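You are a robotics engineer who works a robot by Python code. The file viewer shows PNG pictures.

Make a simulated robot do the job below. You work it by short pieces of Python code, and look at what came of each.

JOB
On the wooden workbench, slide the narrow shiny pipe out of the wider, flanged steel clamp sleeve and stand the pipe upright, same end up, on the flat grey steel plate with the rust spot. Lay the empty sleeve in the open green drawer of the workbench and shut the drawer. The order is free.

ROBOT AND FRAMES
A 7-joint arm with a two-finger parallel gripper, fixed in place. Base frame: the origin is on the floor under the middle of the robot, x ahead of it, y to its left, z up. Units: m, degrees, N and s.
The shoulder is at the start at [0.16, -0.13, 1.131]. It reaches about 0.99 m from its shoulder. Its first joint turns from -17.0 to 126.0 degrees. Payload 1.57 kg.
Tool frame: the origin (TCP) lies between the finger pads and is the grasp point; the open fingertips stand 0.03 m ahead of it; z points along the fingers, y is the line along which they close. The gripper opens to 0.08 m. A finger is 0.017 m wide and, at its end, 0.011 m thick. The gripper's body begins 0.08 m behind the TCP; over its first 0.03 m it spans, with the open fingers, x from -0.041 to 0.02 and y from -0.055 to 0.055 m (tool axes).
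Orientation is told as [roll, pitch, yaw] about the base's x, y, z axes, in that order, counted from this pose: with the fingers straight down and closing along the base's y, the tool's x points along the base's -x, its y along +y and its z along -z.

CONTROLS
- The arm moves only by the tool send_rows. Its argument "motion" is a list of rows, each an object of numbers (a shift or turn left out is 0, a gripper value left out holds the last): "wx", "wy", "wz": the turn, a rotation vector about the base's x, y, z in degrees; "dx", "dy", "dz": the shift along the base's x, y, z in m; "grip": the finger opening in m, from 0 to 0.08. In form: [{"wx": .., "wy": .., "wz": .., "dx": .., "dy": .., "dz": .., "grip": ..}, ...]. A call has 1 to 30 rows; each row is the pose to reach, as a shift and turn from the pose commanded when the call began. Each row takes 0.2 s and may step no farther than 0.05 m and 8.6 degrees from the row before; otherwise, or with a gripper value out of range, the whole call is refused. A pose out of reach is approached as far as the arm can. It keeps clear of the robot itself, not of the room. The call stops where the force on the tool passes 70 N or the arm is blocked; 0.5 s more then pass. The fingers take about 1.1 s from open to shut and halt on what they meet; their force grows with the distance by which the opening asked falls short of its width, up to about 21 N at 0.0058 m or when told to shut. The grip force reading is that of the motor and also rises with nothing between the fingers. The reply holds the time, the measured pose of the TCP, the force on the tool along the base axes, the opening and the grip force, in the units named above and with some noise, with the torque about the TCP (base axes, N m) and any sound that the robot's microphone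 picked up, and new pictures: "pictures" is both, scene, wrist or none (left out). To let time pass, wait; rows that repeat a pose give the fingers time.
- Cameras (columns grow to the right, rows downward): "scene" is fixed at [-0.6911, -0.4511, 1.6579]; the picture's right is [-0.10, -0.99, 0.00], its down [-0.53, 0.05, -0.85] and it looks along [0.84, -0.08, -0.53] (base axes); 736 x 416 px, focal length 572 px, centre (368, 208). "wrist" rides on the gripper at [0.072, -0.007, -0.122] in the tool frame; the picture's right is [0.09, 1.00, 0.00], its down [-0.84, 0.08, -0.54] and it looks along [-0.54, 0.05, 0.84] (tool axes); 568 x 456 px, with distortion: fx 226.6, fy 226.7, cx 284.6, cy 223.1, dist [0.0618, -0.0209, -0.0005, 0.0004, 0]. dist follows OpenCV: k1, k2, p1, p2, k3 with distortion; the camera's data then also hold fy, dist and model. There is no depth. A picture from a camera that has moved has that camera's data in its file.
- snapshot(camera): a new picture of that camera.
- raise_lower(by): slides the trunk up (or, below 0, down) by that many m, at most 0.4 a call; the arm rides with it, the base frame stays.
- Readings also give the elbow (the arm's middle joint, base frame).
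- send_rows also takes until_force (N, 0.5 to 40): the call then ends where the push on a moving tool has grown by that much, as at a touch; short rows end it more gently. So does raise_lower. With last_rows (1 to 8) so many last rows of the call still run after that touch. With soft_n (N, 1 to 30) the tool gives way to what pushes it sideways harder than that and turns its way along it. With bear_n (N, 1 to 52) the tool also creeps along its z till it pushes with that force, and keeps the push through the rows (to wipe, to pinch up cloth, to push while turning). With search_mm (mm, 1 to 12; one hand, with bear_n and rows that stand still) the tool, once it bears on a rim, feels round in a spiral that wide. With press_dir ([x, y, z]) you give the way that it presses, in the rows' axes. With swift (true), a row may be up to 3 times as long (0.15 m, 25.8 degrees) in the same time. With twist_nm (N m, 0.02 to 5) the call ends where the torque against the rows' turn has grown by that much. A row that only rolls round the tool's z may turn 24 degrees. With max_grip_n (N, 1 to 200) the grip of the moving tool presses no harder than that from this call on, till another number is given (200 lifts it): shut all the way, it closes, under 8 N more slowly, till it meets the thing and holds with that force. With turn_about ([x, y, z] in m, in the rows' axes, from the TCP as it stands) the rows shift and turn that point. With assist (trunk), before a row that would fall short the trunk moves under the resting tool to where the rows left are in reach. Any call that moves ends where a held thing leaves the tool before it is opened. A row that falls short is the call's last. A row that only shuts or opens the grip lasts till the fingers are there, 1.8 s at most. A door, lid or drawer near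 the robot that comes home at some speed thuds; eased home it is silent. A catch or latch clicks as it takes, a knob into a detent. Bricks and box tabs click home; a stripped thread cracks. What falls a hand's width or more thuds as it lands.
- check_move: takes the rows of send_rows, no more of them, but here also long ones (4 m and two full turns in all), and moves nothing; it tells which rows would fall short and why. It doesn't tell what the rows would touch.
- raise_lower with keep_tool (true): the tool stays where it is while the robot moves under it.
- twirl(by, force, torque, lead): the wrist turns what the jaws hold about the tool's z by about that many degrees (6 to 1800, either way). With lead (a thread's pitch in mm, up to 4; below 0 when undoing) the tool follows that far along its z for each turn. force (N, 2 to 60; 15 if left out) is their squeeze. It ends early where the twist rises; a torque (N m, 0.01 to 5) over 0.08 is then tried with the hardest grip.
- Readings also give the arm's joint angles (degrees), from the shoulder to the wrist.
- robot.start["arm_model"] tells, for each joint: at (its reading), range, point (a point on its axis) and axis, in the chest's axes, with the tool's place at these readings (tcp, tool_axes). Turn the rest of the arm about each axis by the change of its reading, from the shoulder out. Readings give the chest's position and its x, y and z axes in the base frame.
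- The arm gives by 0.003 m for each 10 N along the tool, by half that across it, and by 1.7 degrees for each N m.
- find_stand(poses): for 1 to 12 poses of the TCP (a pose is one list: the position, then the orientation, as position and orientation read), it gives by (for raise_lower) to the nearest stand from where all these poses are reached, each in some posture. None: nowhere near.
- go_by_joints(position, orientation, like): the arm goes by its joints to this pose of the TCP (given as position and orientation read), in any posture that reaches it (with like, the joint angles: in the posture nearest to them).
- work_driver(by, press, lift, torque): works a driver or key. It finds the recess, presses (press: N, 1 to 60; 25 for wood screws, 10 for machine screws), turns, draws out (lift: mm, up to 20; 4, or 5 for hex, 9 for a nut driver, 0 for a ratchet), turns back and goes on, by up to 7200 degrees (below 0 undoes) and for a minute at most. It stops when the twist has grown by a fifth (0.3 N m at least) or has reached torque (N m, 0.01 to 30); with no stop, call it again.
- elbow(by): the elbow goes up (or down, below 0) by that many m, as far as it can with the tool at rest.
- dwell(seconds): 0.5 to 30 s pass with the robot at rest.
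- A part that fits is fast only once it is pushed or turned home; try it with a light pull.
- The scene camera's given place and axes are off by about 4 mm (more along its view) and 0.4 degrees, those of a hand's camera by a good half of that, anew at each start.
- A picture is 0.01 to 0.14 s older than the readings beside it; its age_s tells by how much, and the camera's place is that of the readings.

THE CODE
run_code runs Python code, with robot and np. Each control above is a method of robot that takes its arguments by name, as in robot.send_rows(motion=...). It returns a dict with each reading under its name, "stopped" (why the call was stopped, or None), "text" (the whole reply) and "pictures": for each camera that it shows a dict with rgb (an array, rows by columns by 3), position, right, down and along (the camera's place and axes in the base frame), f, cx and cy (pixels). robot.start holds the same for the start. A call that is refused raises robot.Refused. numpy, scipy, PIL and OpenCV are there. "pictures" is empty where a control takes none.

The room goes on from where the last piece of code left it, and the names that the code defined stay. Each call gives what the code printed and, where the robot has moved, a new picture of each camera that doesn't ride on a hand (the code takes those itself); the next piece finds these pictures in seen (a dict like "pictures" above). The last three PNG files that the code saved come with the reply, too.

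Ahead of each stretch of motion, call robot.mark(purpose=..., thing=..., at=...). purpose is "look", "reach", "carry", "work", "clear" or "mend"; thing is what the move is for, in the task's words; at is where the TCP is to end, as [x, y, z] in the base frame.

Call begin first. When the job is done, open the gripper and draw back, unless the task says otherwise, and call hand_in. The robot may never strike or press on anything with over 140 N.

Request:
begin()

```text
The code runs in /workdir/runs/start0.
time: 0.0
position: [0.7096, -0.0357, 1.1442]
orientation: [0.0, 0.0, 0.0]
wrist_force: [-0.2, -0.4, -0.1]
moment: [0.01, 0.0, -0.03]
gripper_width: 0.08
gripper_force: 0.0
joint angles: [-12.5, 26.3, -3.9, 87.0, 1.8, 66.8, 8.3]
elbow: [0.3673, -0.0855, 1.4725]
trunk travel left (down, up): [-0.706, 0.084]
chest position: [0.1605, 0.0011, 1.1306]
chest axes: [[1.0, 0.0004, -0.0006], [-0.0004, 1.0, -0.0003], [0.0006, 0.0003, 1.0]]
at 0 s; pictures: scene
```

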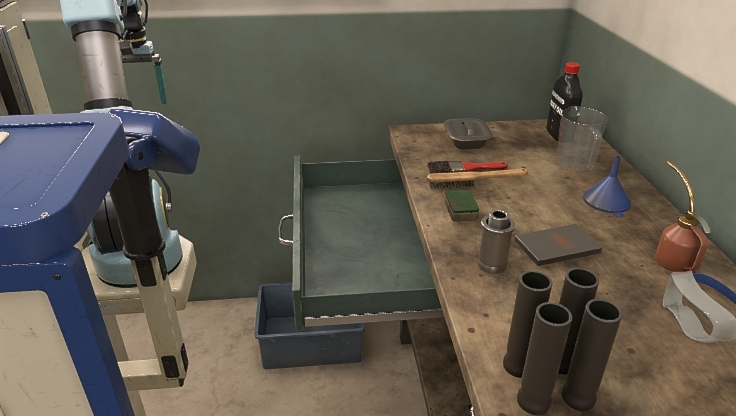

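```python
import json
from PIL import Image
s=robot.start
for k,v in s.items():
    if k!='pictures': print(k,v)
print(s['pictures'].keys())
p=s['pictures']['scene']
print({k:v for k,v in p.items() if k!='rgb'})
Image.fromarray(p['rgb']).resize((1472*1,832),Image.LANCZOS).save('scene0.png')
Image.fromarray(p['rgb']).crop((440,180,640,330)).resize((1400,1050),Image.LANCZOS).save('scene0c.png')
w=robot.snapshot(camera='wrist')
print(w.keys())
pw=w['pictures']['wrist']
print({k:v for k,v in pw.items() if k!='rgb'})
Image.fromarray(pw['rgb']).resize((1136,912),Image.LANCZOS).save('wrist0.png')
```

```text
stopped None
text time: 0.0
position: [0.7096, -0.0357, 1.1442]
orientation: [0.0, 0.0, 0.0]
wrist_force: [-0.2, -0.4, -0.1]
moment: [0.01, 0.0, -0.03]
gripper_width: 0.08
gripper_force: 0.0
joint angles: [-12.5, 26.3, -3.9, 87.0, 1.8, 66.8, 8.3]
elbow: [0.3673, -0.0855, 1.4725]
trunk travel left (down, up): [-0.706, 0.084]
chest position: [0.1605, 0.0011, 1.1306]
chest axes: [[1.0, 0.0004, -0.0006], [-0.0004, 1.0, -0.0003], [0.0006, 0.0003, 1.0]]
time 0.0
position [0.7096, -0.0357, 1.1442]
orientation [0.0, 0.0, 0.0]
wrist_force [-0.2, -0.4, -0.1]
moment [0.01, 0.0, -0.03]
gripper_width 0.08
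gripper_force 0.0
joint angles [-12.5, 26.3, -3.9, 87.0, 1.8, 66.8, 8.3]
elbow [0.3673, -0.0855, 1.4725]
trunk travel left (down, up) [-0.706, 0.084]
chest position [0.1605, 0.0011, 1.1306]
chest axes [[1.0, 0.0004, -0.0006], [-0.0004, 1.0, -0.0003], [0.0006, 0.0003, 1.0]]
arm_model {'at': [-12.52, 26.29, -3.86, 87.01, 1.84, 66.75, 8.32], 'range': [[-15.0, 124.0], [-18.0, 155.0], [-147.0, 147.0], [2.0, 147.0], [-164.0, 164.0], [-115.0, 115.0], [-172.0, 172.0]], 'point': [[-0.0006, -0.1303, -0.0996], [-0.0006, -0.1303, 0.0004], [0.0516, -0.1188, 0.1088], [0.208, -0.0867, 0.3445], [0.327, -0.0681, 0.3353], [0.5479, -0.0357, 0.2396], [0.5479, -0.0357, 0.1696]], 'axis': [[0.0006, 0.0003, -1.0], [-0.2168, 0.9762, 0.0002], [0.4319, 0.0958, 0.8968], [-0.1573, 0.9871, -0.0296], [0.9094, 0.1331, -0.394], [-0.1449, 0.9894, -0.0001], [0.0008, 0.0, -1.0]], 'slides': [False, False, False, False, False, False, False], 'tcp': [0.548, -0.0357, 0.0146], 'tool_axes': [[-1.0, -0.0002, -0.0008], [-0.0002, 1.0, 0.0], [0.0008, 0.0, -1.0]]}
dict_keys(['scene', 'wrist'])
{'position': array([-0.6911, -0.4511,  1.6579]), 'right': array([-0.0995, -0.995 ,  0.    ]), 'down': array([-0.5311,  0.0531, -0.8456]), 'along': array([ 0.8414, -0.0842, -0.5338]), 'f': 571.5, 'cx': 368.0, 'cy': 208.0, 'age_s': 0.07}
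dict_keys(['stopped', 'text', 'taken', 'pictures'])
{'position': array([ 0.6364, -0.0423,  1.2647]), 'right': array([-0.0928,  0.9957, -0.001 ]), 'down': array([0.8369, 0.0785, 0.5419]), 'along': array([ 0.5396,  0.0494, -0.8405]), 'f': 226.6, 'cx': 284.6, 'cy': 223.1, 'fy': 226.7, 'dist': array([ 0.0618, -0.0209, -0.0005,  0.0004,  0.    ]), 'model': 'radial', 'age_s': 0.045}
at 0 s; pictures: scene0.png, scene0c.png, wrist0.png
```

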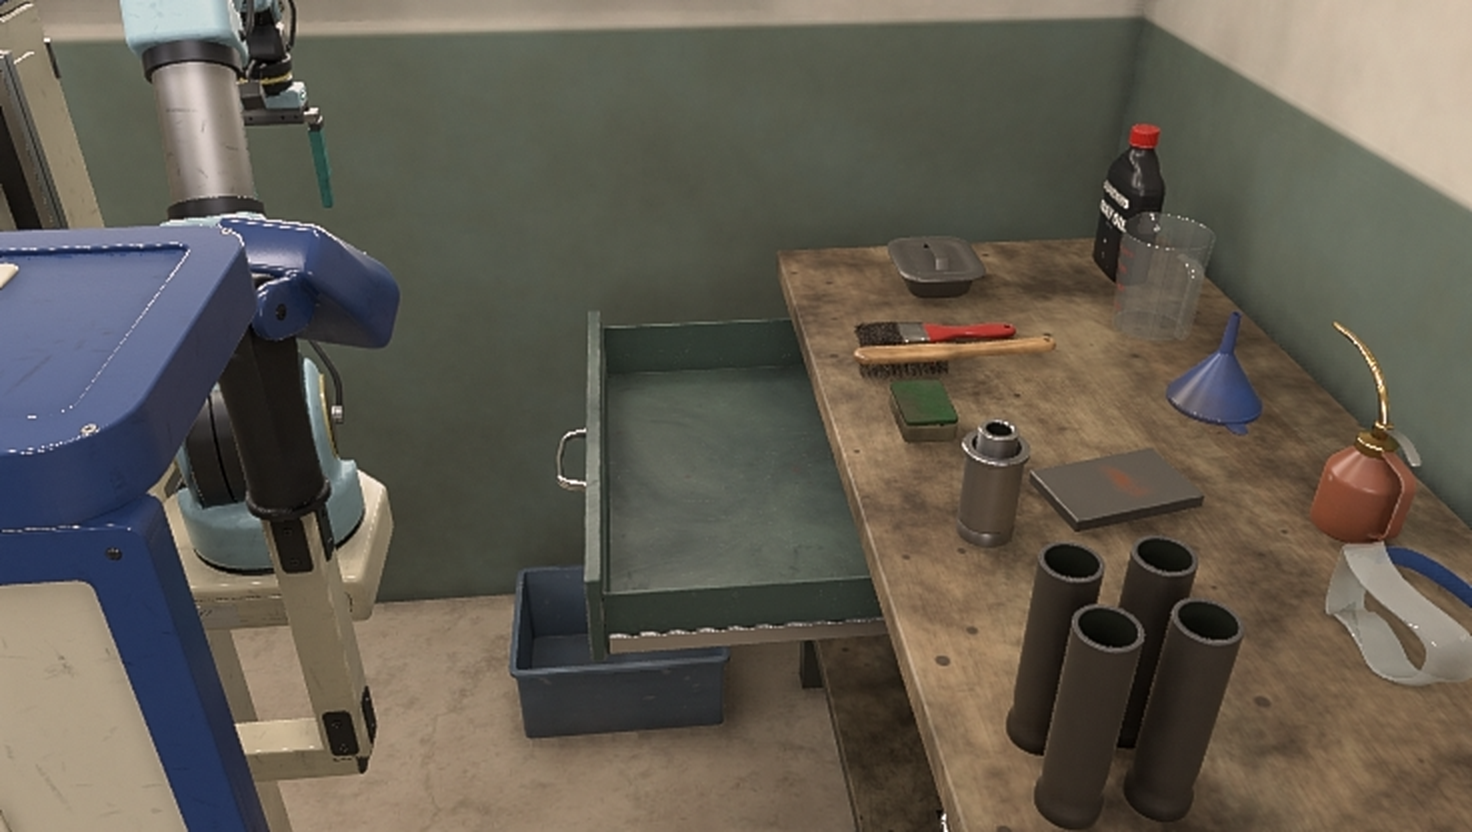

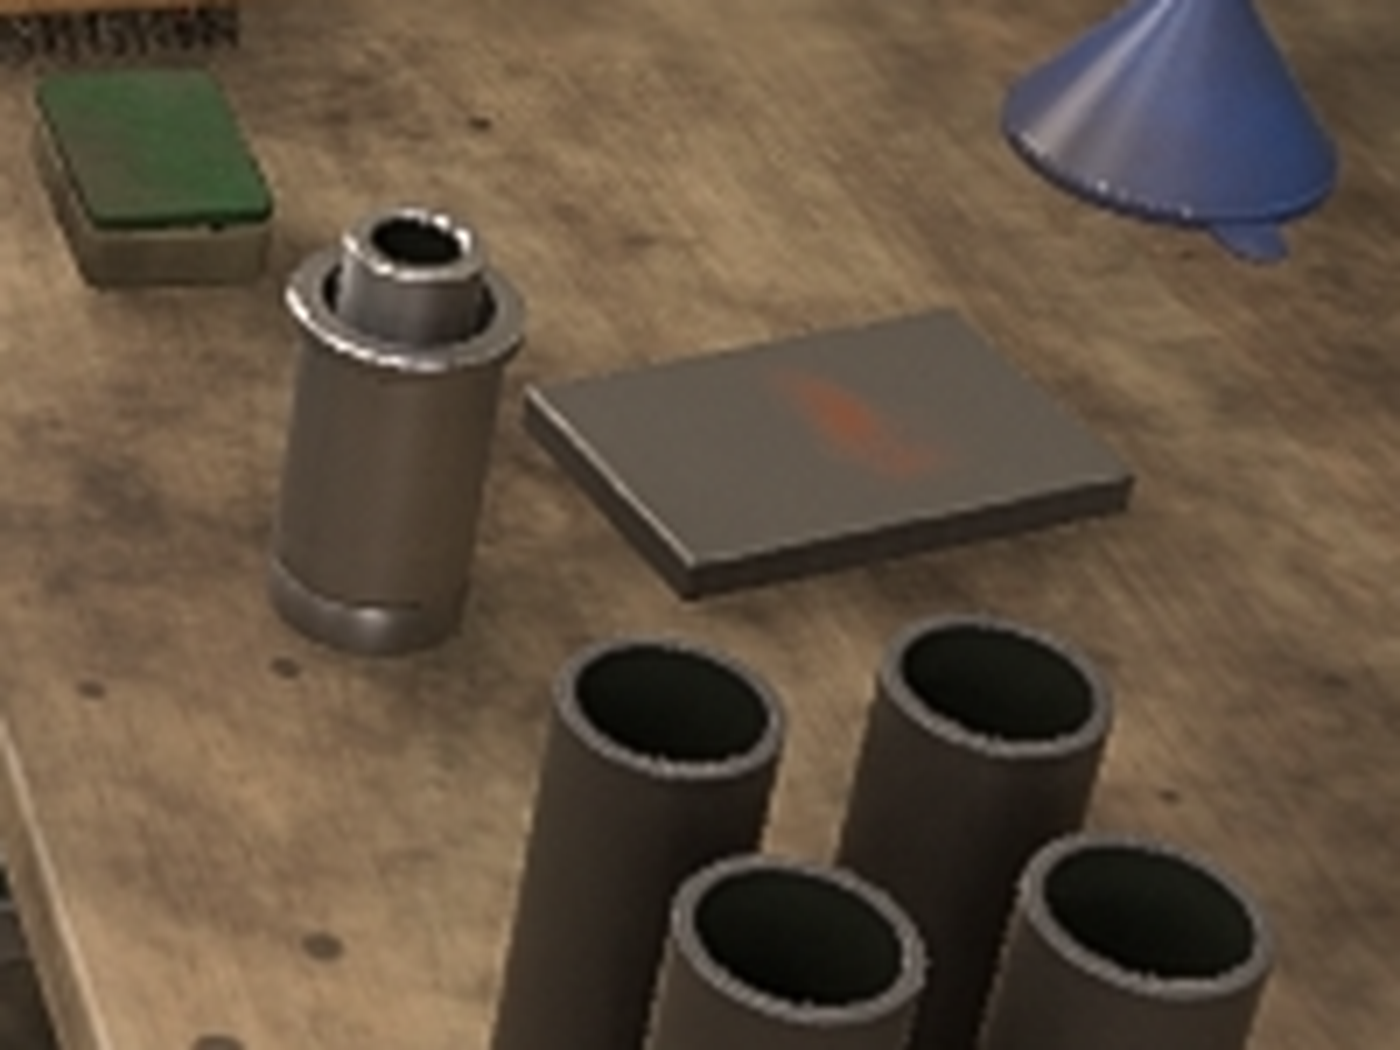

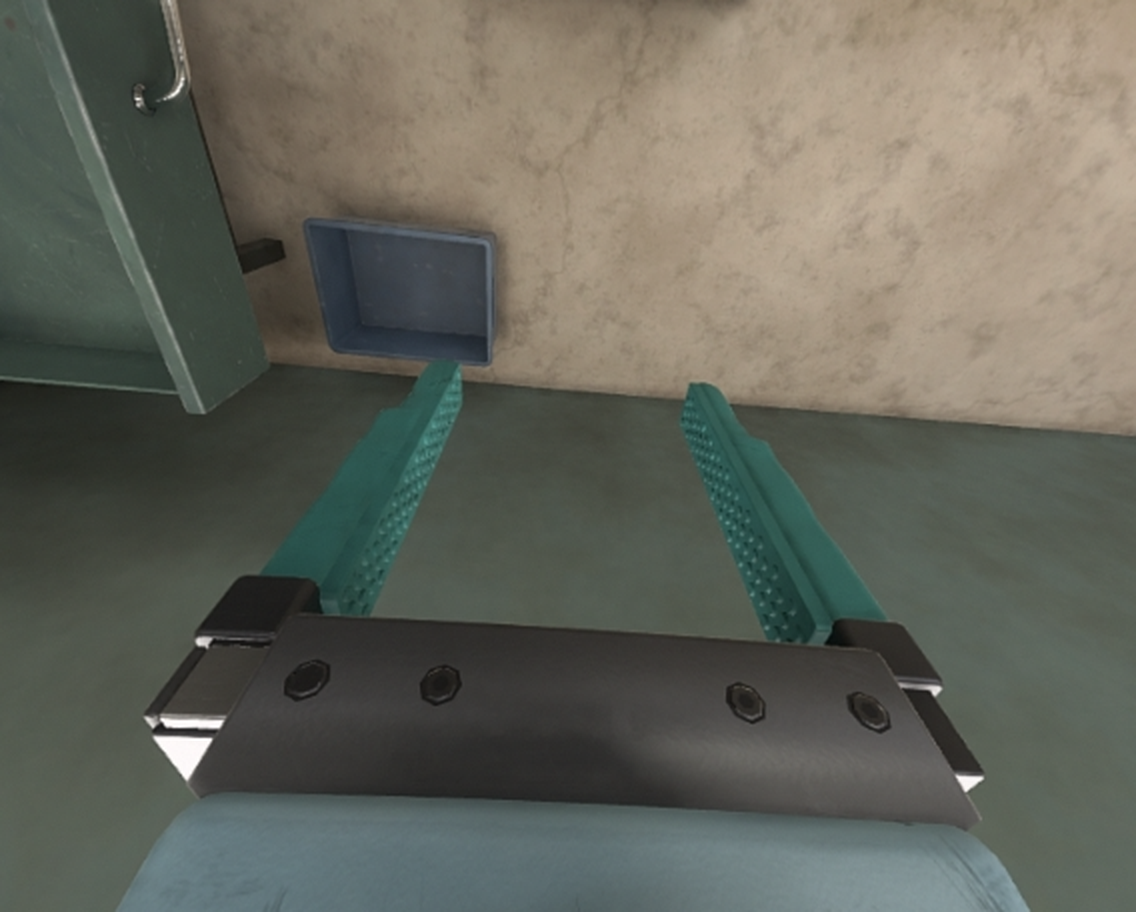

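```python
import cv2
from PIL import ImageDraw
from scipy.spatial.transform import Rotation as Rot, Slerp
def ray(p,u,v):
    if 'dist' in p:
        K=np.array([[p['f'],0,p['cx']],[0,p['fy'],p['cy']],[0,0,1]])
        x,y=cv2.undistortPointsIter(np.array([[[u,v]]],float),K,np.array(p['dist']),None,None,(3,100,1e-9))[0,0]
    else:
        x,y=(u-p['cx'])/p['f'],(v-p['cy'])/p['f']
    d=x*np.array(p['right'])+y*np.array(p['down'])+np.array(p['along'])
    return np.array(p['position']),d/np.linalg.norm(d)
def onz(p,u,v,z):
    o,d=ray(p,u,v); return o+d*(z-o[2])/d[2]
def proj(p,P):
    P=np.atleast_2d(P)-np.array(p['position'])
    c=np.stack([P@p['right'],P@p['down'],P@p['along']],1)
    if 'dist' in p:
        K=np.array([[p['f'],0,p['cx']],[0,p['fy'],p['cy']],[0,0,1]])
        return cv2.projectPoints(c,np.zeros(3),np.zeros(3),K,np.array(p['dist']))[0][:,0]
    return np.stack([p['cx']+p['f']*c[:,0]/c[:,2],p['cy']+p['f']*c[:,1]/c[:,2]],1)
def tri(*obs):
    A=np.zeros((3,3));b=np.zeros(3);R=[ray(*o) for o in obs]
    for o,d in R:
        M=np.eye(3)-np.outer(d,d);A+=M;b+=M@o
    X=np.linalg.solve(A,b)
    return X,[float(np.linalg.norm(np.cross(X-o,d))) for o,d in R]
def crop(p,box,sc,name,pts=None,lines=None,grid=10,gain=1.0):
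    a=np.clip(p['rgb'].astype(float)*gain,0,255).astype(np.uint8)
    im=Image.fromarray(a).crop(box).resize(((box[2]-box[0])*sc,(box[3]-box[1])*sc),Image.BICUBIC)
    d=ImageDraw.Draw(im)
    f=lambda q:((q[0]-box[0]+.5)*sc,(q[1]-box[1]+.5)*sc)
    if grid:
        for u in range((box[0]//grid+1)*grid,box[2],grid):
            x=f((u,0))[0]; d.line([(x,0),(x,8)],fill='yellow'); d.text((x+2,8),str(u),fill='yellow')
        for v in range((box[1]//grid+1)*grid,box[3],grid):
            y=f((0,v))[1]; d.line([(0,y),(8,y)],fill='yellow'); d.text((10,y-5),str(v),fill='yellow')
    for q in (pts if pts is not None else []):
        x,y=f(q); d.ellipse([x-1.5,y-1.5,x+1.5,y+1.5],fill='red')
    for L in (lines or []):
        d.line([f(q) for q in L],fill='cyan')
    im.save(name)
S0=p;W0=pw
crop(S0,(265,140,455,340),6,'a.png',gain=1.4)
crop(W0,(0,0,160,220),5,'b.png',gain=1.4)
crop(S0,(465,200,535,285),12,'c.png',gain=1.4)
```

```text
at 0 s; pictures: a.png, b.png, c.png
```

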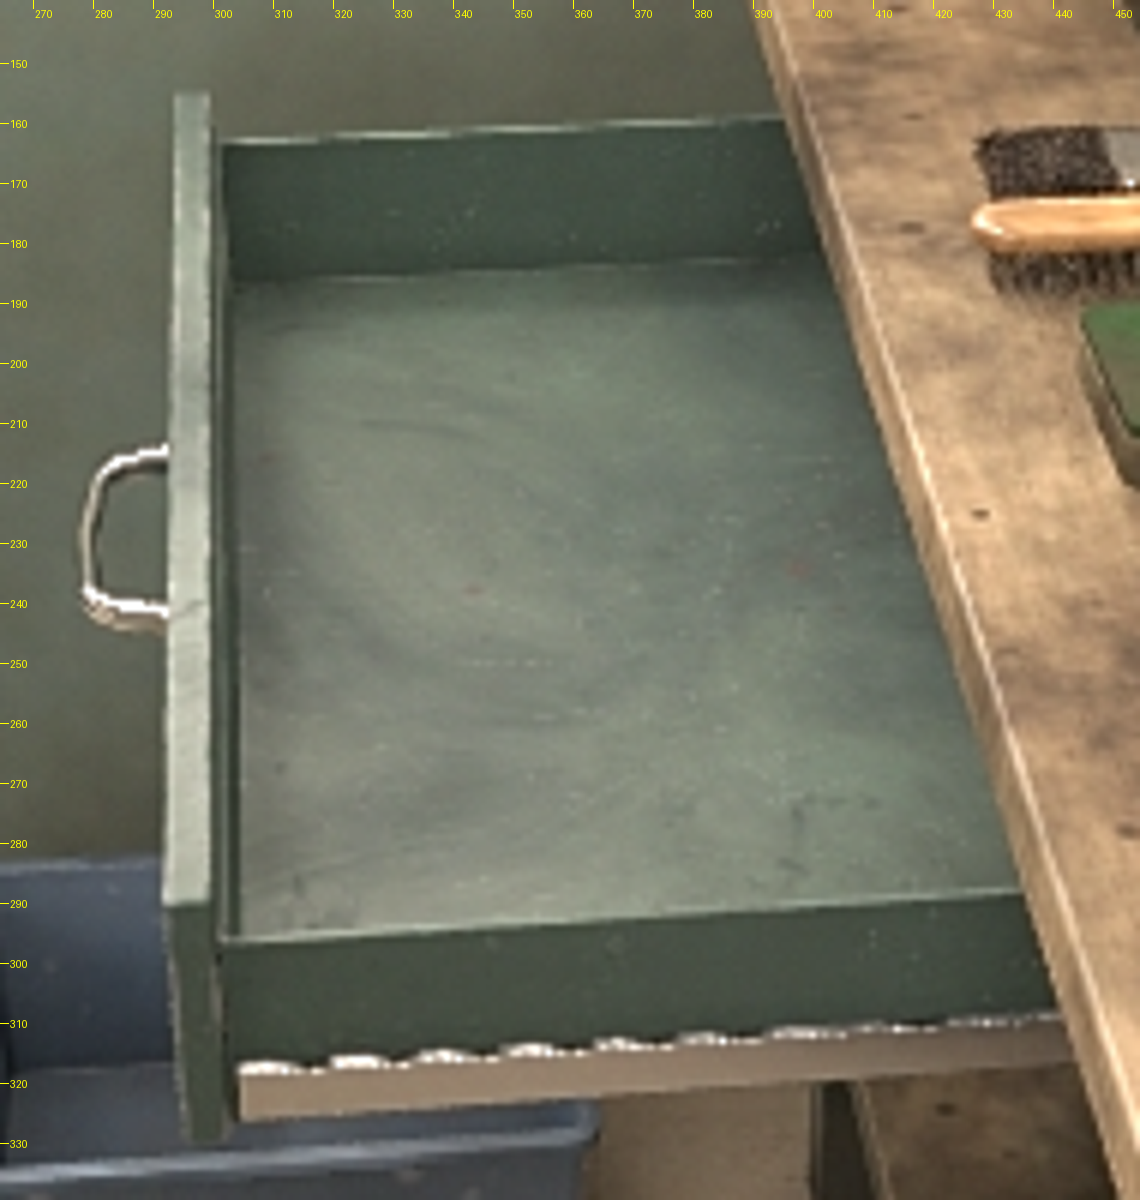

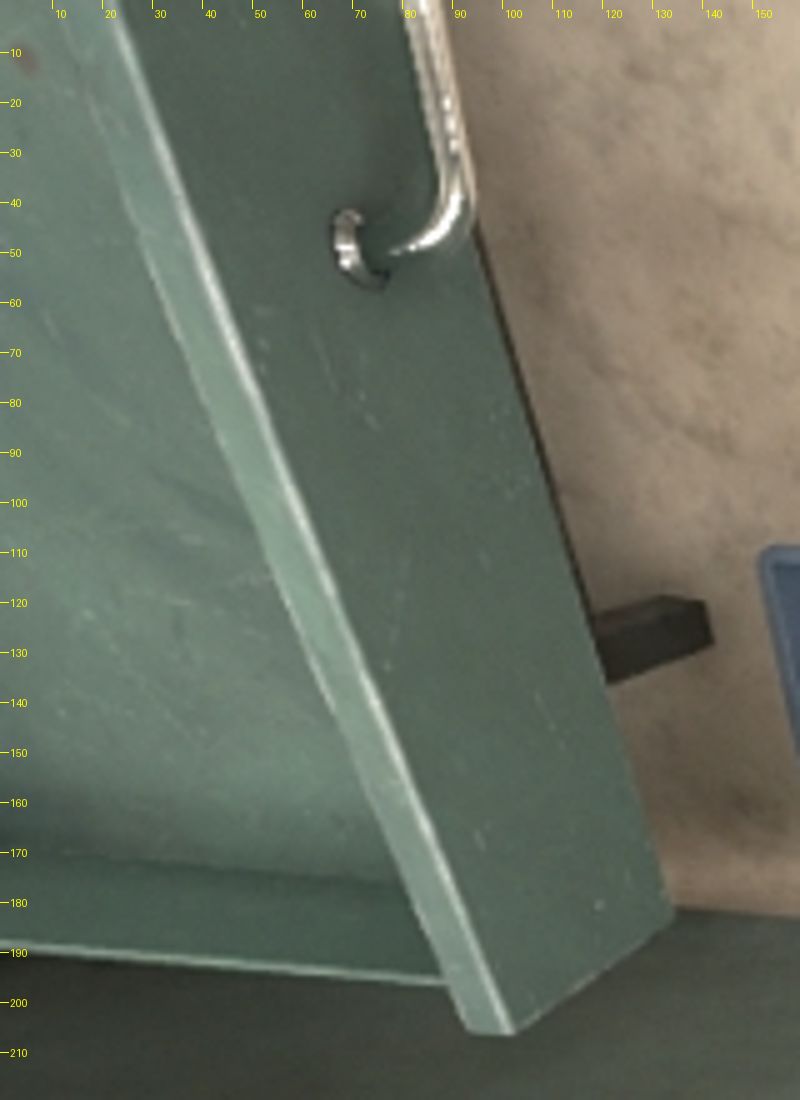

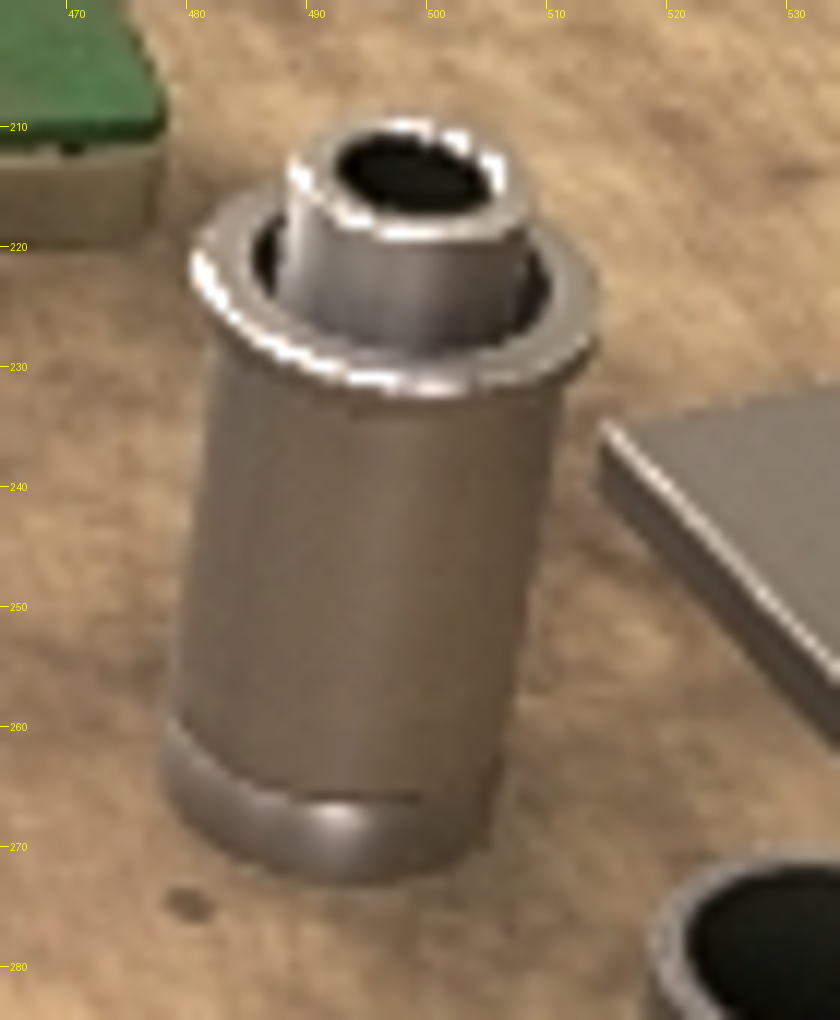

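```python
np.set_printoptions(precision=4,suppress=True)
print('front top far outer',tri((S0,293.5,155),(W0,102.3,206.3)))
print('front top far inner',tri((S0,299.3,154.8),(W0,93.5,205.8)))
print('rust spot floor',tri((S0,308.5,215.7),(W0,5,11.5)))
print('handle bend',tri((S0,282,217.5),(W0,90,44)))
zt=tri((S0,293.5,155),(W0,102.3,206.3))[0][2]
print('front near top',onz(S0,291.7,290.2,zt),onz(S0,299.3,289.7,zt))
print('wrist edge',onz(W0,23,0,zt),onz(W0,60,100,zt))
for zb in [0.84,0.86,0.88,0.9,0.92,0.94,0.96]:
    print(zb,'edge',onz(S0,390,125.5,zb),onz(S0,477,415,zb),'sleeve',onz(S0,492,265,zb),'plate',onz(S0,558,242,zb+.01))
```

```text
front top far outer (array([ 0.8903, -0.38  ,  0.8609]), [0.00010023719962867295, 0.00010023719962855012])
front top far inner (array([ 0.8917, -0.3975,  0.8597]), [0.0003339482161977377, 0.0003339482161980011])
rust spot floor (array([ 0.5994, -0.4263,  0.8321]), [0.008431172975456069, 0.008431172975456081])
handle bend (array([ 0.6302, -0.3478,  0.804 ]), [0.0002445676396390514, 0.00024456763963897656])
front near top [ 0.2553 -0.3827  0.8609] [ 0.2554 -0.3988  0.8609]
wrist edge [ 0.5914 -0.3809  0.8609] [ 0.7058 -0.38    0.8609]
0.84 edge [ 1.125  -0.7097  0.84  ] [-0.0777 -0.6991  0.84  ] sleeve [ 0.3236 -0.8412  0.84  ] plate [ 0.3832 -1.0207  0.85  ]
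0.86 edge [ 1.0806 -0.7034  0.86  ] [-0.0927 -0.693   0.86  ] sleeve [ 0.2987 -0.8316  0.86  ] plate [ 0.3566 -1.0066  0.87  ]
0.88 edge [ 1.0362 -0.697   0.88  ] [-0.1077 -0.687   0.88  ] sleeve [ 0.2739 -0.8221  0.88  ] plate [ 0.33   -0.9925  0.89  ]
0.9 edge [ 0.9918 -0.6907  0.9   ] [-0.1227 -0.6809  0.9   ] sleeve [ 0.2491 -0.8125  0.9   ] plate [ 0.3034 -0.9784  0.91  ]
0.92 edge [ 0.9474 -0.6844  0.92  ] [-0.1377 -0.6749  0.92  ] sleeve [ 0.2243 -0.803   0.92  ] plate [ 0.2768 -0.9643  0.93  ]
0.94 edge [ 0.903  -0.6781  0.94  ] [-0.1527 -0.6688  0.94  ] sleeve [ 0.1995 -0.7935  0.94  ] plate [ 0.2502 -0.9502  0.95  ]
0.96 edge [ 0.8586 -0.6717  0.96  ] [-0.1677 -0.6627  0.96  ] sleeve [ 0.1747 -0.7839  0.96  ] plate [ 0.2236 -0.9361  0.97  ]
at 0 s; pictures: none, as the robot has not moved
```

```python
def ony(p,u,v,y):
    o,d=ray(p,u,v); return o+d*(y-o[1])/d[1]
def onx(p,u,v,x):
    o,d=ray(p,u,v); return o+d*(x-o[0])/d[0]
print('front bottom', onx(S0,296,329.5,0.2553), onx(W0,134.5,182,0.8903))
for x in [0.875,0.88,0.885]:
    print(x,'far wall top',onx(S0,302,163.2,x),onx(W0,88,196,x),'floor',onx(S0,303,186.3,x),onx(W0,80,176.5,x))
print('near wall top',onx(S0,302,296.3,0.268),onx(S0,434,287.8,0.268))
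for zb in [0.89,0.9,0.91]:
    e=onz(S0,440.5,290,zb); print(zb,e,ony(S0,435.7,290,e[1]))
zb=0.9
print('plate',[onz(S0,440+a/7-.5,180+b/7-.5,zb+.012) for a,b in [(528,390),(952,308),(1135,480),(692,568)]])
for (u,v),(u2,v2) in [((518,364),(535,280)),((535,400),(553,314)),((579,397),(603,311))]:
    b=onz(S0,u,v,zb); print('dark',b,onx(S0,u2,v2,b[0]))
b=onz(S0,492,264.5,zb);print(b,onx(S0,497.7,222,b[0]),onx(S0,499,214,b[0]))
AM=s['arm_model']
def fk(q,chest=np.array(s['chest position']),full=False):
    R=np.eye(3);t=np.zeros(3);pts=[]
    for i in range(7):
        a=np.array(AM['axis'][i]);a=a/np.linalg.norm(a);pt=np.array(AM['point'][i])
        pts.append(R@pt+t+chest)
        Ri=Rot.from_rotvec(a*np.radians(q[i]-AM['at'][i])).as_matrix()
        t=t+R@(pt-Ri@pt);R=R@Ri
    P=R@np.array(AM['tcp'])+t+chest; T=R@np.array(AM['tool_axes']).T
    return (P,T,np.array(pts)) if full else (P,T)
from scipy.optimize import least_squares
def ik(P,T,q0):
    lo,hi=np.array(AM['range']).T
    def f(q):
        p_,t_=fk(q); return np.r_[(p_-P)*1000,np.degrees(Rot.from_matrix(t_@T.T).as_rotvec())*5,(q-q0)*0.01]
    r=least_squares(f,np.clip(q0,lo+.01,hi-.01),bounds=(lo,hi)); return r.x,np.linalg.norm(r.fun[:6])
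R0=np.diag([-1.,1,-1])
def ori(rpy): return Rot.from_euler('xyz',rpy,degrees=True).as_matrix()@R0
def rpy(T): return Rot.from_matrix(T@R0.T).as_euler('xyz',degrees=True)
print(ori([0,-45,-80]))
q0=np.array([80,40,0,70,0,30,0.])
for P,o in [([.25,-.80,1.04],[0,-45,-82]),([.25,-.80,1.18],[0,-45,-82]),([.30,-.965,1.18],[0,-45,-80]),([.30,-.965,1.05],[0,-45,-80]),([.25,-.80,.97],[0,-60,-82]),([.45,-.53,.80],[0,30,-90]),([.57,-.53,.80],[0,30,-90]),([.38,-.53,.80],[0,30,-90]),([.57,-.33,.82],[0,-30,-90]),([.57,-.66,.82],[0,-45,-90])]:
    q,e=ik(np.array(P),ori(o),q0);print(P,o,q.round(0),round(e,2))
```

```text
front bottom [ 0.2553 -0.3841  0.7466] [ 0.8903 -0.3848  0.7386]
0.875 far wall top [ 0.875  -0.4046  0.8394] [ 0.875  -0.4069  0.8515] floor [ 0.875  -0.4027  0.7578] [ 0.875  -0.4802  0.7678]
0.88 far wall top [ 0.88   -0.4045  0.8368] [ 0.88   -0.4145  0.8429] floor [ 0.88   -0.4026  0.7549] [ 0.88   -0.4894  0.7574]
0.885 far wall top [ 0.885  -0.4043  0.8342] [ 0.885  -0.4222  0.8342] floor [ 0.885  -0.4024  0.752 ] [ 0.885  -0.4986  0.747 ]
near wall top [ 0.268  -0.4027  0.8312] [ 0.268  -0.6944  0.8306]
0.89 [ 0.191  -0.6888  0.89  ] [ 0.23   -0.6888  0.857 ]
0.9 [ 0.1795 -0.6857  0.9   ] [ 0.218  -0.6857  0.8674]
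0.91 [ 0.168  -0.6826  0.91  ] [ 0.206  -0.6826  0.8779]
plate [array([ 0.3361, -0.8896,  0.912 ]), array([ 0.3685, -1.046 ,  0.912 ]), array([ 0.2691, -1.0639,  0.912 ]), array([ 0.2391, -0.9095,  0.912 ])]
dark [-0.0267 -0.7791  0.9   ] [-0.0267 -0.7793  1.0871]
dark [-0.1037 -0.782   0.9   ] [-0.1037 -0.7788  1.0871]
dark [-0.105  -0.8555  0.9   ] [-0.105  -0.8534  1.0873]
[ 0.2508 -0.813   0.9   ] [ 0.2508 -0.812   1.0097] [ 0.2508 -0.8122  1.0292]
[[-0.1228  0.9848  0.1228]
 [ 0.6964  0.1736 -0.6964]
 [-0.7071  0.     -0.7071]]
[0.25, -0.8, 1.04] [0, -45, -82] [ 83.  34.   1. 106.  -1.  -4.  -0.] 0.0
[0.25, -0.8, 1.18] [0, -45, -82] [83. 23.  0. 98.  1. 14. -1.] 0.0
[0.3, -0.965, 1.18] [0, -45, -80] [81. 49.  0. 51.  0. 35. -1.] 0.0
[0.3, -0.965, 1.05] [0, -45, -80] [81. 55.  1. 62.  0. 19. -1.] 0.0
[0.25, -0.8, 0.97] [0, -60, -82] [ 82.  44.  -0. 113.  -1. -37.   1.] 0.0
[0.45, -0.53, 0.8] [0, 30, -90] [65. 63.  6. 87. 10. 57. 22.] 0.0
[0.57, -0.53, 0.8] [0, 30, -90] [56. 70.  8. 69. 12. 66. 31.] 0.0
[0.38, -0.53, 0.8] [0, 30, -90] [70. 60.  5. 94.  9. 54. 16.] 0.0
[0.57, -0.33, 0.82] [0, -30, -90] [-15.  56. -32. 123. -45.   6. 130.] 0.06
[0.57, -0.66, 0.82] [0, -45, -90] [  55.   63.   18.   95. -111.   45.  140.] 0.01
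at 0 s; pictures: none, as the robot has not moved
```

```python
from scipy.interpolate import CubicSpline, PchipInterpolator
cmdP=np.array(s['position']);cmdT=ori(s['orientation'])
def mkrows(Ps,Ts,gs=None):
    rows=[]
    for i,(P,T) in enumerate(zip(Ps,Ts)):
        w=np.degrees(Rot.from_matrix(T@cmdT.T).as_rotvec());d=P-cmdP
        r=dict(dx=float(d[0]),dy=float(d[1]),dz=float(d[2]),wx=float(w[0]),wy=float(w[1]),wz=float(w[2]))
        if gs is not None and gs[i] is not None: r['grip']=float(gs[i])
        rows.append(r)
    return rows
def timed(fP,fT,v=0.04,w=7.0,ramp=3,nmin=2):
    u=np.linspace(0,1,600);P=np.array([fP(x) for x in u]);R=Rot.from_matrix([fT(x) for x in u])
    c=np.maximum(np.linalg.norm(np.diff(P,axis=0),axis=1)/v,np.degrees((R[1:]*R[:-1].inv()).magnitude())/w)+1e-9
    C=np.r_[0,np.cumsum(c)]
    n=nmin
    while True:
        k=np.arange(n)+.5;sp=np.minimum(1,np.minimum(k,n-k)/ramp)
        if sp.sum()>=C[-1]:break
        n+=1
    uu=np.interp(np.cumsum(sp)/sp.sum()*C[-1],C,u)
    return [fP(x) for x in uu],[fT(x) for x in uu]
def bez(pts):
    from math import comb
    pts=np.array(pts,float);n=len(pts)-1
    return lambda u:sum(comb(n,i)*u**i*(1-u)**(n-i)*pts[i] for i in range(n+1))
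def eul(a,b,u0=0,u1=1):
    a=np.array(a,float);b=np.array(b,float)
    return lambda u:ori(a+(b-a)*np.clip((u-u0)/(u1-u0),0,1))
def go(Ps,Ts,gs=None,**kw):
    global cmdP,cmdT,last
    last=robot.send_rows(motion=mkrows(Ps,Ts,gs),**kw)
    print(last['text'])
    if last['stopped'] is None and not any(k in kw for k in('soft_n','bear_n')):
        cmdP,cmdT=np.array(Ps[-1]),Ts[-1]
    else:
        print('STOPPED',last['stopped']);cmdP,cmdT=np.array(last['position']),ori(last['orientation'])
    return last
Ps,Ts=timed(bez([cmdP,[0.58,-0.38,1.16],[0.25,-0.62,1.19],[0.242,-0.745,1.095]]),eul([0,0,0],[0,-45,-82],0,.92),v=0.045,w=7.5)
print(len(Ps));print(robot.check_move(motion=mkrows(Ps,Ts))['text'])
q=np.array(s['joint angles'])
for P,T in zip(Ps,Ts):
    q,e=ik(P,T,q);print(P,q.round(0),round(e,2))
```

```text
23
every row is in reach
[ 0.707  -0.0425  1.1445] [-12.  26.  -4.  88.   2.  66.   8.] 0.0
[ 0.6989 -0.0627  1.1455] [-11.  24.  -5.  91.   2.  64.   8.] 0.0
[ 0.6845 -0.096   1.1471] [-9. 21. -6. 96.  2. 61.  7.] 0.0
[ 0.6655 -0.1353  1.1492] [ -6.  17.  -8. 101.   2.  57.   6.] 0.0
[ 0.6451 -0.1737  1.1513] [ -4.  13. -10. 106.   2.  54.   5.] 0.0
[ 0.6232 -0.2114  1.1533] [ -1.  10. -12. 110.   2.  51.   4.] 0.0
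[ 0.6001 -0.2483  1.1552] [  1.   7. -15. 114.   1.  48.   3.] 0.0
[ 0.5759 -0.2846  1.157 ] [  4.   5. -17. 117.   1.  46.   2.] 0.0
[ 0.5507 -0.3202  1.1586] [  7.   2. -20. 120.   1.  43.   0.] 0.0
[ 0.5247 -0.3552  1.1599] [  9.   0. -23. 122.   1.  41.  -2.] 0.0
[ 0.498  -0.3896  1.1609] [ 12.  -1. -26. 124.   1.  38.  -4.] 0.0
[ 0.4707 -0.4237  1.1614] [ 15.  -2. -29. 125.   2.  36.  -7.] 0.0
[ 0.443  -0.4573  1.1614] [ 18.  -2. -32. 126.   3.  33. -10.] 0.0
[ 0.4149 -0.4907  1.1607] [ 21.  -2. -36. 126.   7.  30. -15.] 0.0
[ 0.3867 -0.5239  1.1591] [ 24.  -0. -39. 126.  11.  27. -20.] 0.0
[ 0.3587 -0.5572  1.1564] [ 28.   2. -41. 125.  19.  24. -28.] 0.0
[ 0.331  -0.5906  1.1523] [ 34.   5. -41. 124.  29.  22. -37.] 0.0
[ 0.3042 -0.6245  1.1462] [ 41.   8. -38. 123.  40.  18. -46.] 0.0
[ 0.2793 -0.6592  1.1372] [ 50.  12. -32. 122.  53.  14. -56.] 0.0
[ 0.2586 -0.6936  1.1247] [ 63.  15. -21. 120.  70.   7. -70.] 0.01
[ 0.2468 -0.7212  1.1108] [ 56.  21. -30. 118. 100.   9. -95.] 0.01
[ 0.2426 -0.7392  1.0993] [ 57.  24. -31. 115. 102.  11. -96.] 0.0
[ 0.242 -0.745  1.095] [ 58.  25. -31. 115. 103.  12. -97.] 0.0
at 0 s; pictures: scene
```

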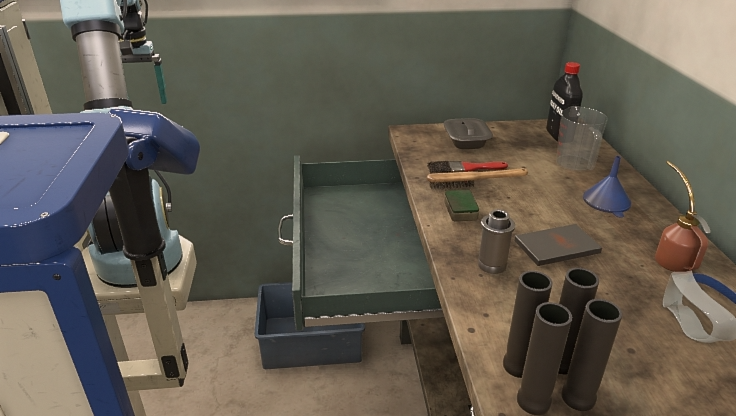

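```python
SH=np.array([0.16,-0.129])
def pol(r,a,z): return np.array([SH[0]+r*np.cos(np.radians(a)),SH[1]+r*np.sin(np.radians(a)),z])
def unpol(P): d=np.array(P[:2])-SH; return np.array([np.hypot(*d),np.degrees(np.arctan2(d[1],d[0])),P[2]])
a0=unpol(cmdP);print(a0,unpol([.2508,-.812,1.0]),unpol([.303,-.977,1]))
fb=bez([a0,[0.56,-40,1.15],[0.575,-82.4,1.16],[0.63,-82.4,1.095]])
fP=lambda u:pol(*fb(u))
def fT(u):
    k=(fb(u)[1]-a0[1])/(-82.4-a0[1]); return ori([0,-40*k,-82.4*k])
Ps,Ts=timed(fP,fT,v=0.046,w=7.5)
print(len(Ps));c=robot.check_move(motion=mkrows(Ps,Ts))['text'];print(c)
if c.startswith('every row'):
    robot.mark(purpose='reach',thing='narrow shiny pipe',at=[0.249,-0.80,1.04])
    r=go(Ps,Ts,pictures='wrist')
    W1=robot.snapshot(camera='wrist')['pictures']['wrist']
    crop(W1,(0,0,568,456),2,'a.png',grid=50)
```

```text
[0.5575 9.6347 1.1442] [  0.689  -82.4273   1.    ] [  0.86   -80.4281   1.    ]
24
every row is in reach
time: 5.8
position: [0.2426, -0.7522, 1.0955]
orientation: [0.0, -39.9, -82.1]
wrist_force: [0.8, 0.6, -0.2]
moment: [0.0, -0.01, 0.0]
gripper_width: 0.08
gripper_force: 0.0
joint angles: [76.2, 23.5, -7.9, 109.7, 24.5, 7.9, -23.1]
elbow: [0.2035, -0.3228, 1.4848]
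joints allow a turn about the tool's z of: [240.0, -240.0]
trunk travel left (down, up): [-0.706, 0.084]
chest position: [0.1601, -0.0019, 1.1313]
chest axes: [[1.0, -0.0001, -0.0002], [0.0001, 1.0, 0.0004], [0.0002, -0.0004, 1.0]]
at 6 s; pictures: scene, a.png
```

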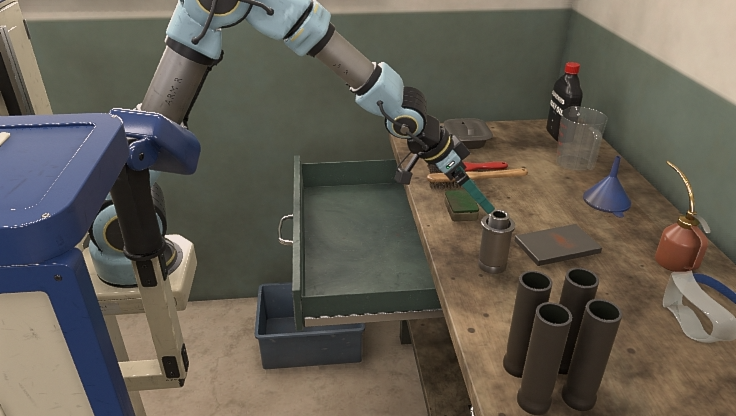

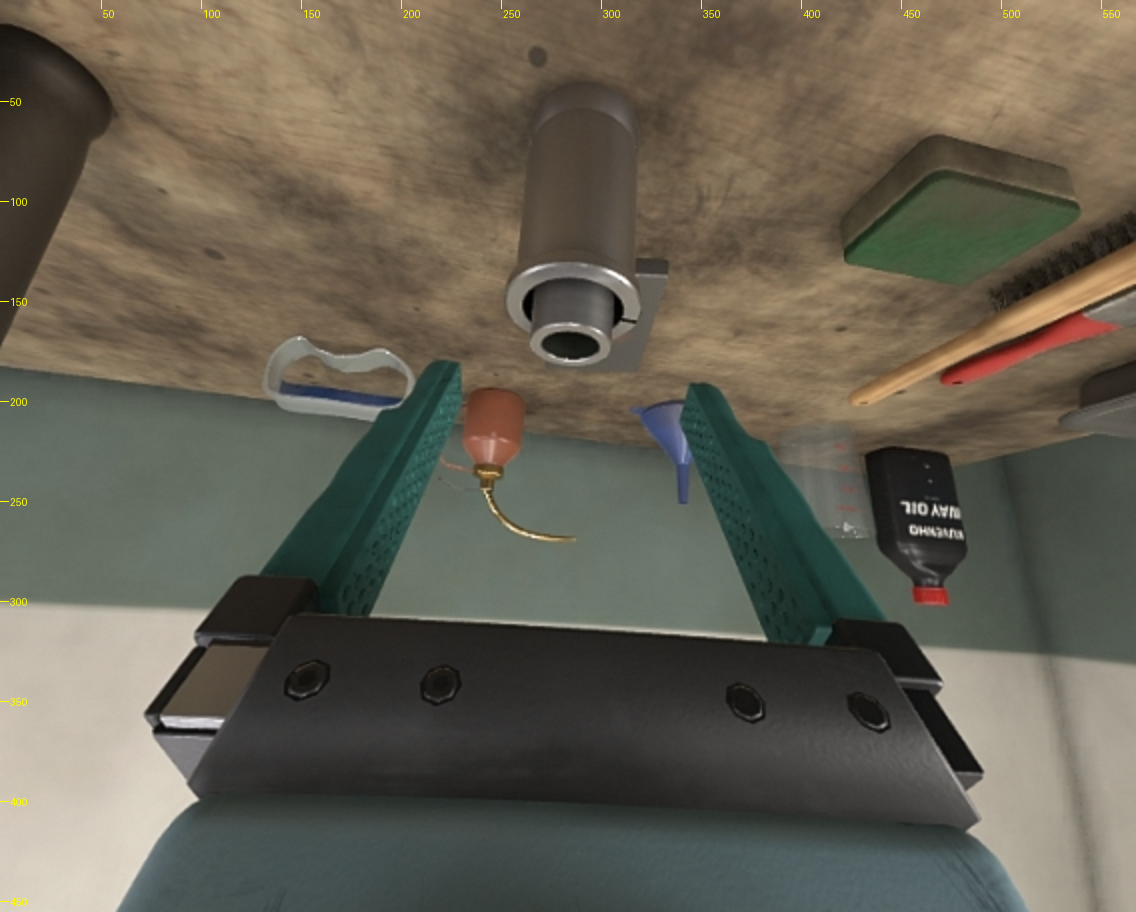

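```python
def avgpic(cam,n=6):
    ps=[robot.snapshot(camera=cam)['pictures'][cam] for _ in range(n)]
    p=dict(ps[-1]);p['rgb']=np.mean([q['rgb'] for q in ps],0).round().astype(np.uint8)
    for k in('position','right','down','along'):p[k]=np.mean([q[k] for q in ps],0)
    return p
W1=avgpic('wrist');S1=avgpic('scene')
P1=np.array(r['position']);T1=ori(r['orientation'])
def tips(P,T,g): return [P+T@np.array([x,y,.03]) for x in(-.0085,.0085) for y in(-g/2,g/2,-g/2-.011,g/2+.011)]
crop(W1,(205,15,365,215),6,'a.png',pts=proj(W1,tips(P1,T1,.08)),gain=1.4)
crop(S1,(380,90,620,290),5,'b.png',pts=proj(S1,tips(P1,T1,.08)+[W1['position']]),gain=1.4)
print('pipe top',tri((S0,498.8,214),(W1,284.8,171.5)))
print('spot',tri((S0,480.3,274.8),(W1,268.5,27.7)))
print('plate c',tri((S0,515,235.2),(W1,333.3,136.5)))
print('plate c',tri((S0,575.5,223.5),(W1,318.5,185.5)))
```

```text
pipe top (array([ 0.2502, -0.8116,  1.0296]), [2.9941047312040004e-05, 2.9941047311891208e-05])
spot (array([ 0.22  , -0.7797,  0.8998]), [0.0007726469170944729, 0.0007726469170944491])
plate c (array([ 0.3332, -0.8885,  0.914 ]), [0.00012062991813667227, 0.00012062991813684845])
plate c (array([ 0.3677, -1.0455,  0.9122]), [0.0003470463810384166, 0.0003470463810387138])
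at 6 s; pictures: a.png, b.png
```

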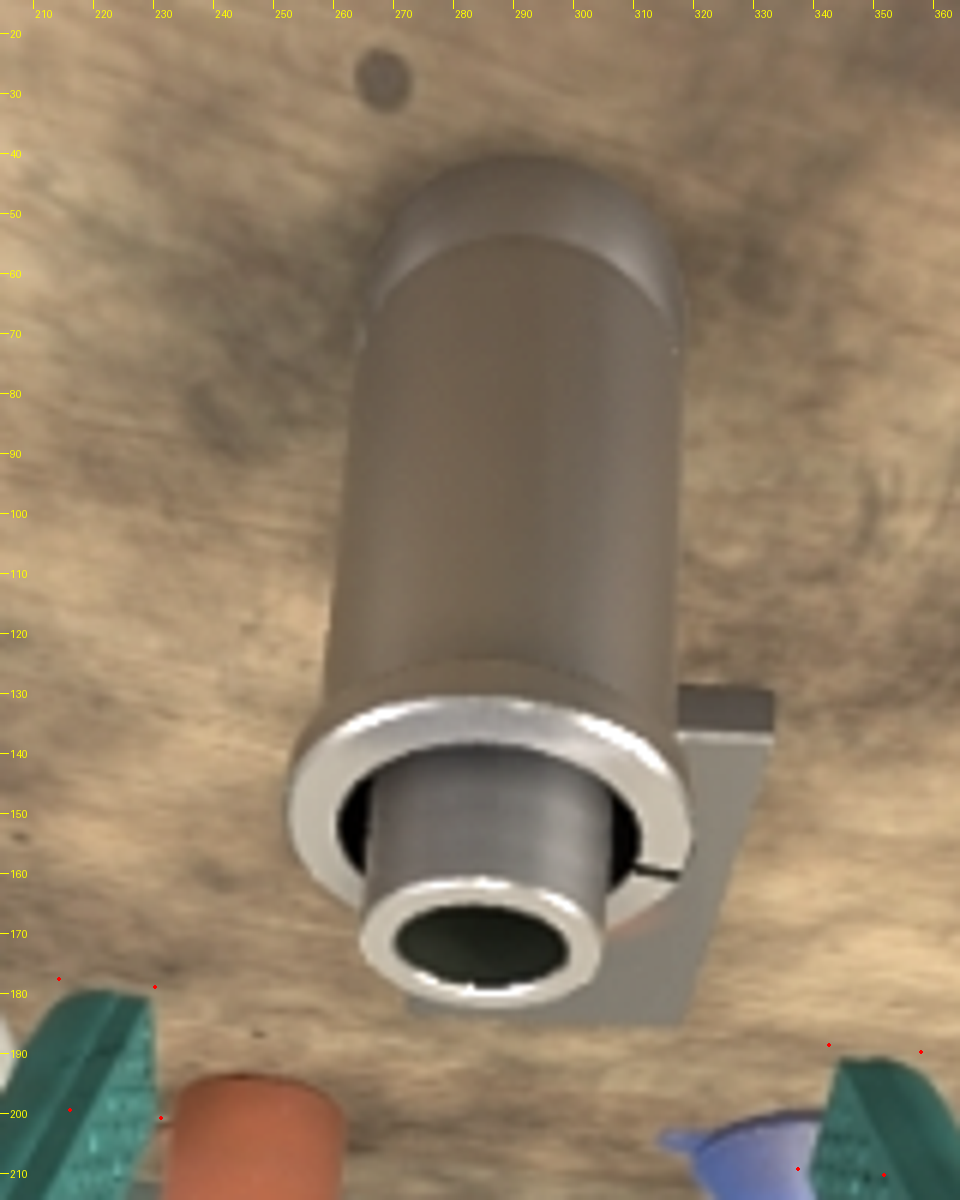

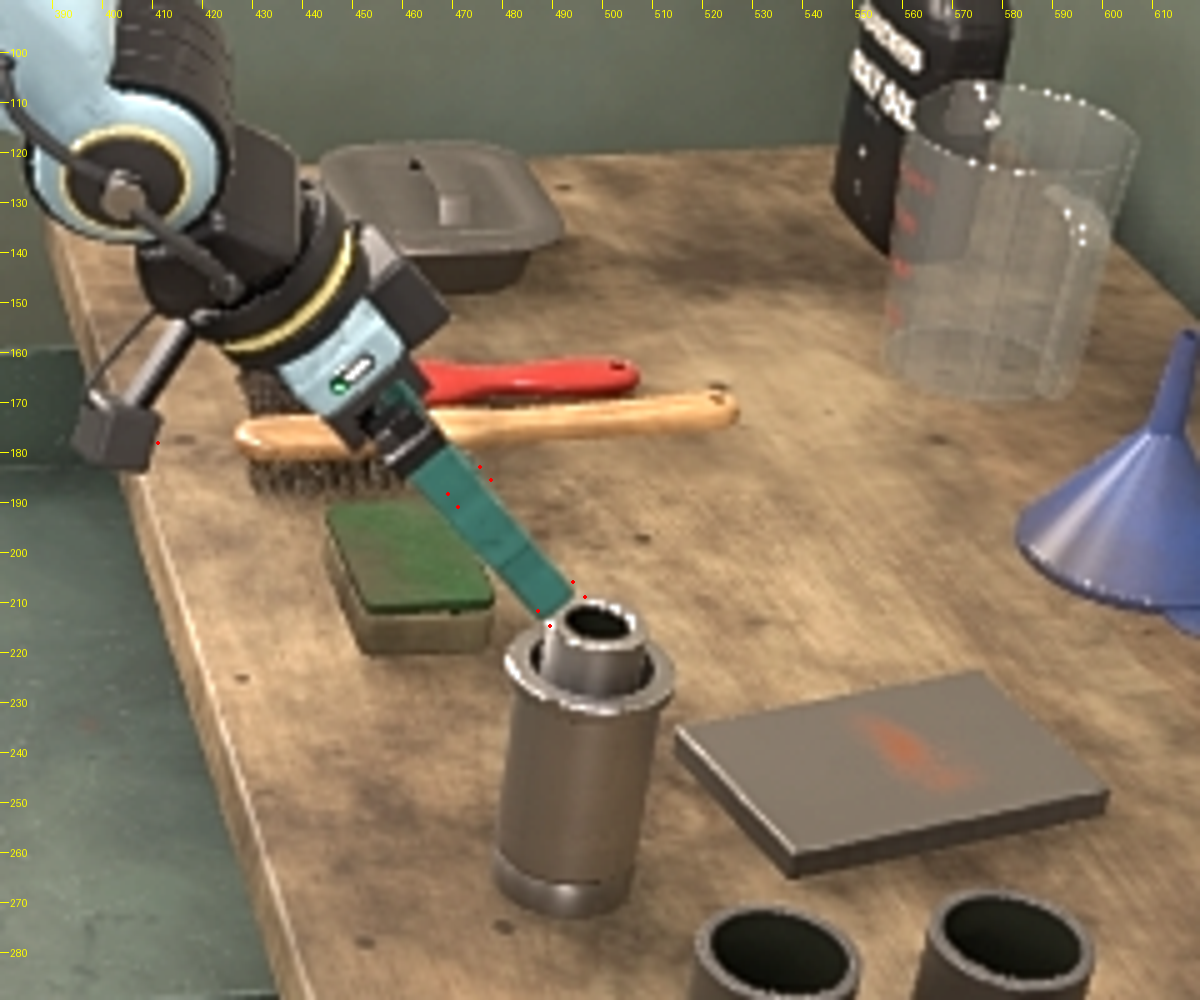

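```python
def circ(c,r,n=48): 
    t=np.linspace(0,2*np.pi,n);return np.array(c)+r*np.stack([np.cos(t),np.sin(t),0*t],1)
print('flange',tri((S0,497.7,222.3),(W1,286,153)))
C=np.array([.2502,-.8116])
cs=[circ([*C,1.0296],.021),circ([*C,1.0096],.0355),circ([*C,1.0096],.0265),circ([*C,.9],.031)]
crop(W1,(235,30,345,195),6,'a.png',pts=np.vstack([proj(W1,c) for c in cs]),gain=1.4)
crop(S1,(465,200,535,285),12,'b.png',pts=np.vstack([proj(S1,c) for c in cs]),gain=1.4)
```

```text
flange (array([ 0.2503, -0.8118,  1.0092]), [9.69420625437892e-05, 9.694206254377464e-05])
at 6 s; pictures: a.png, b.png
```

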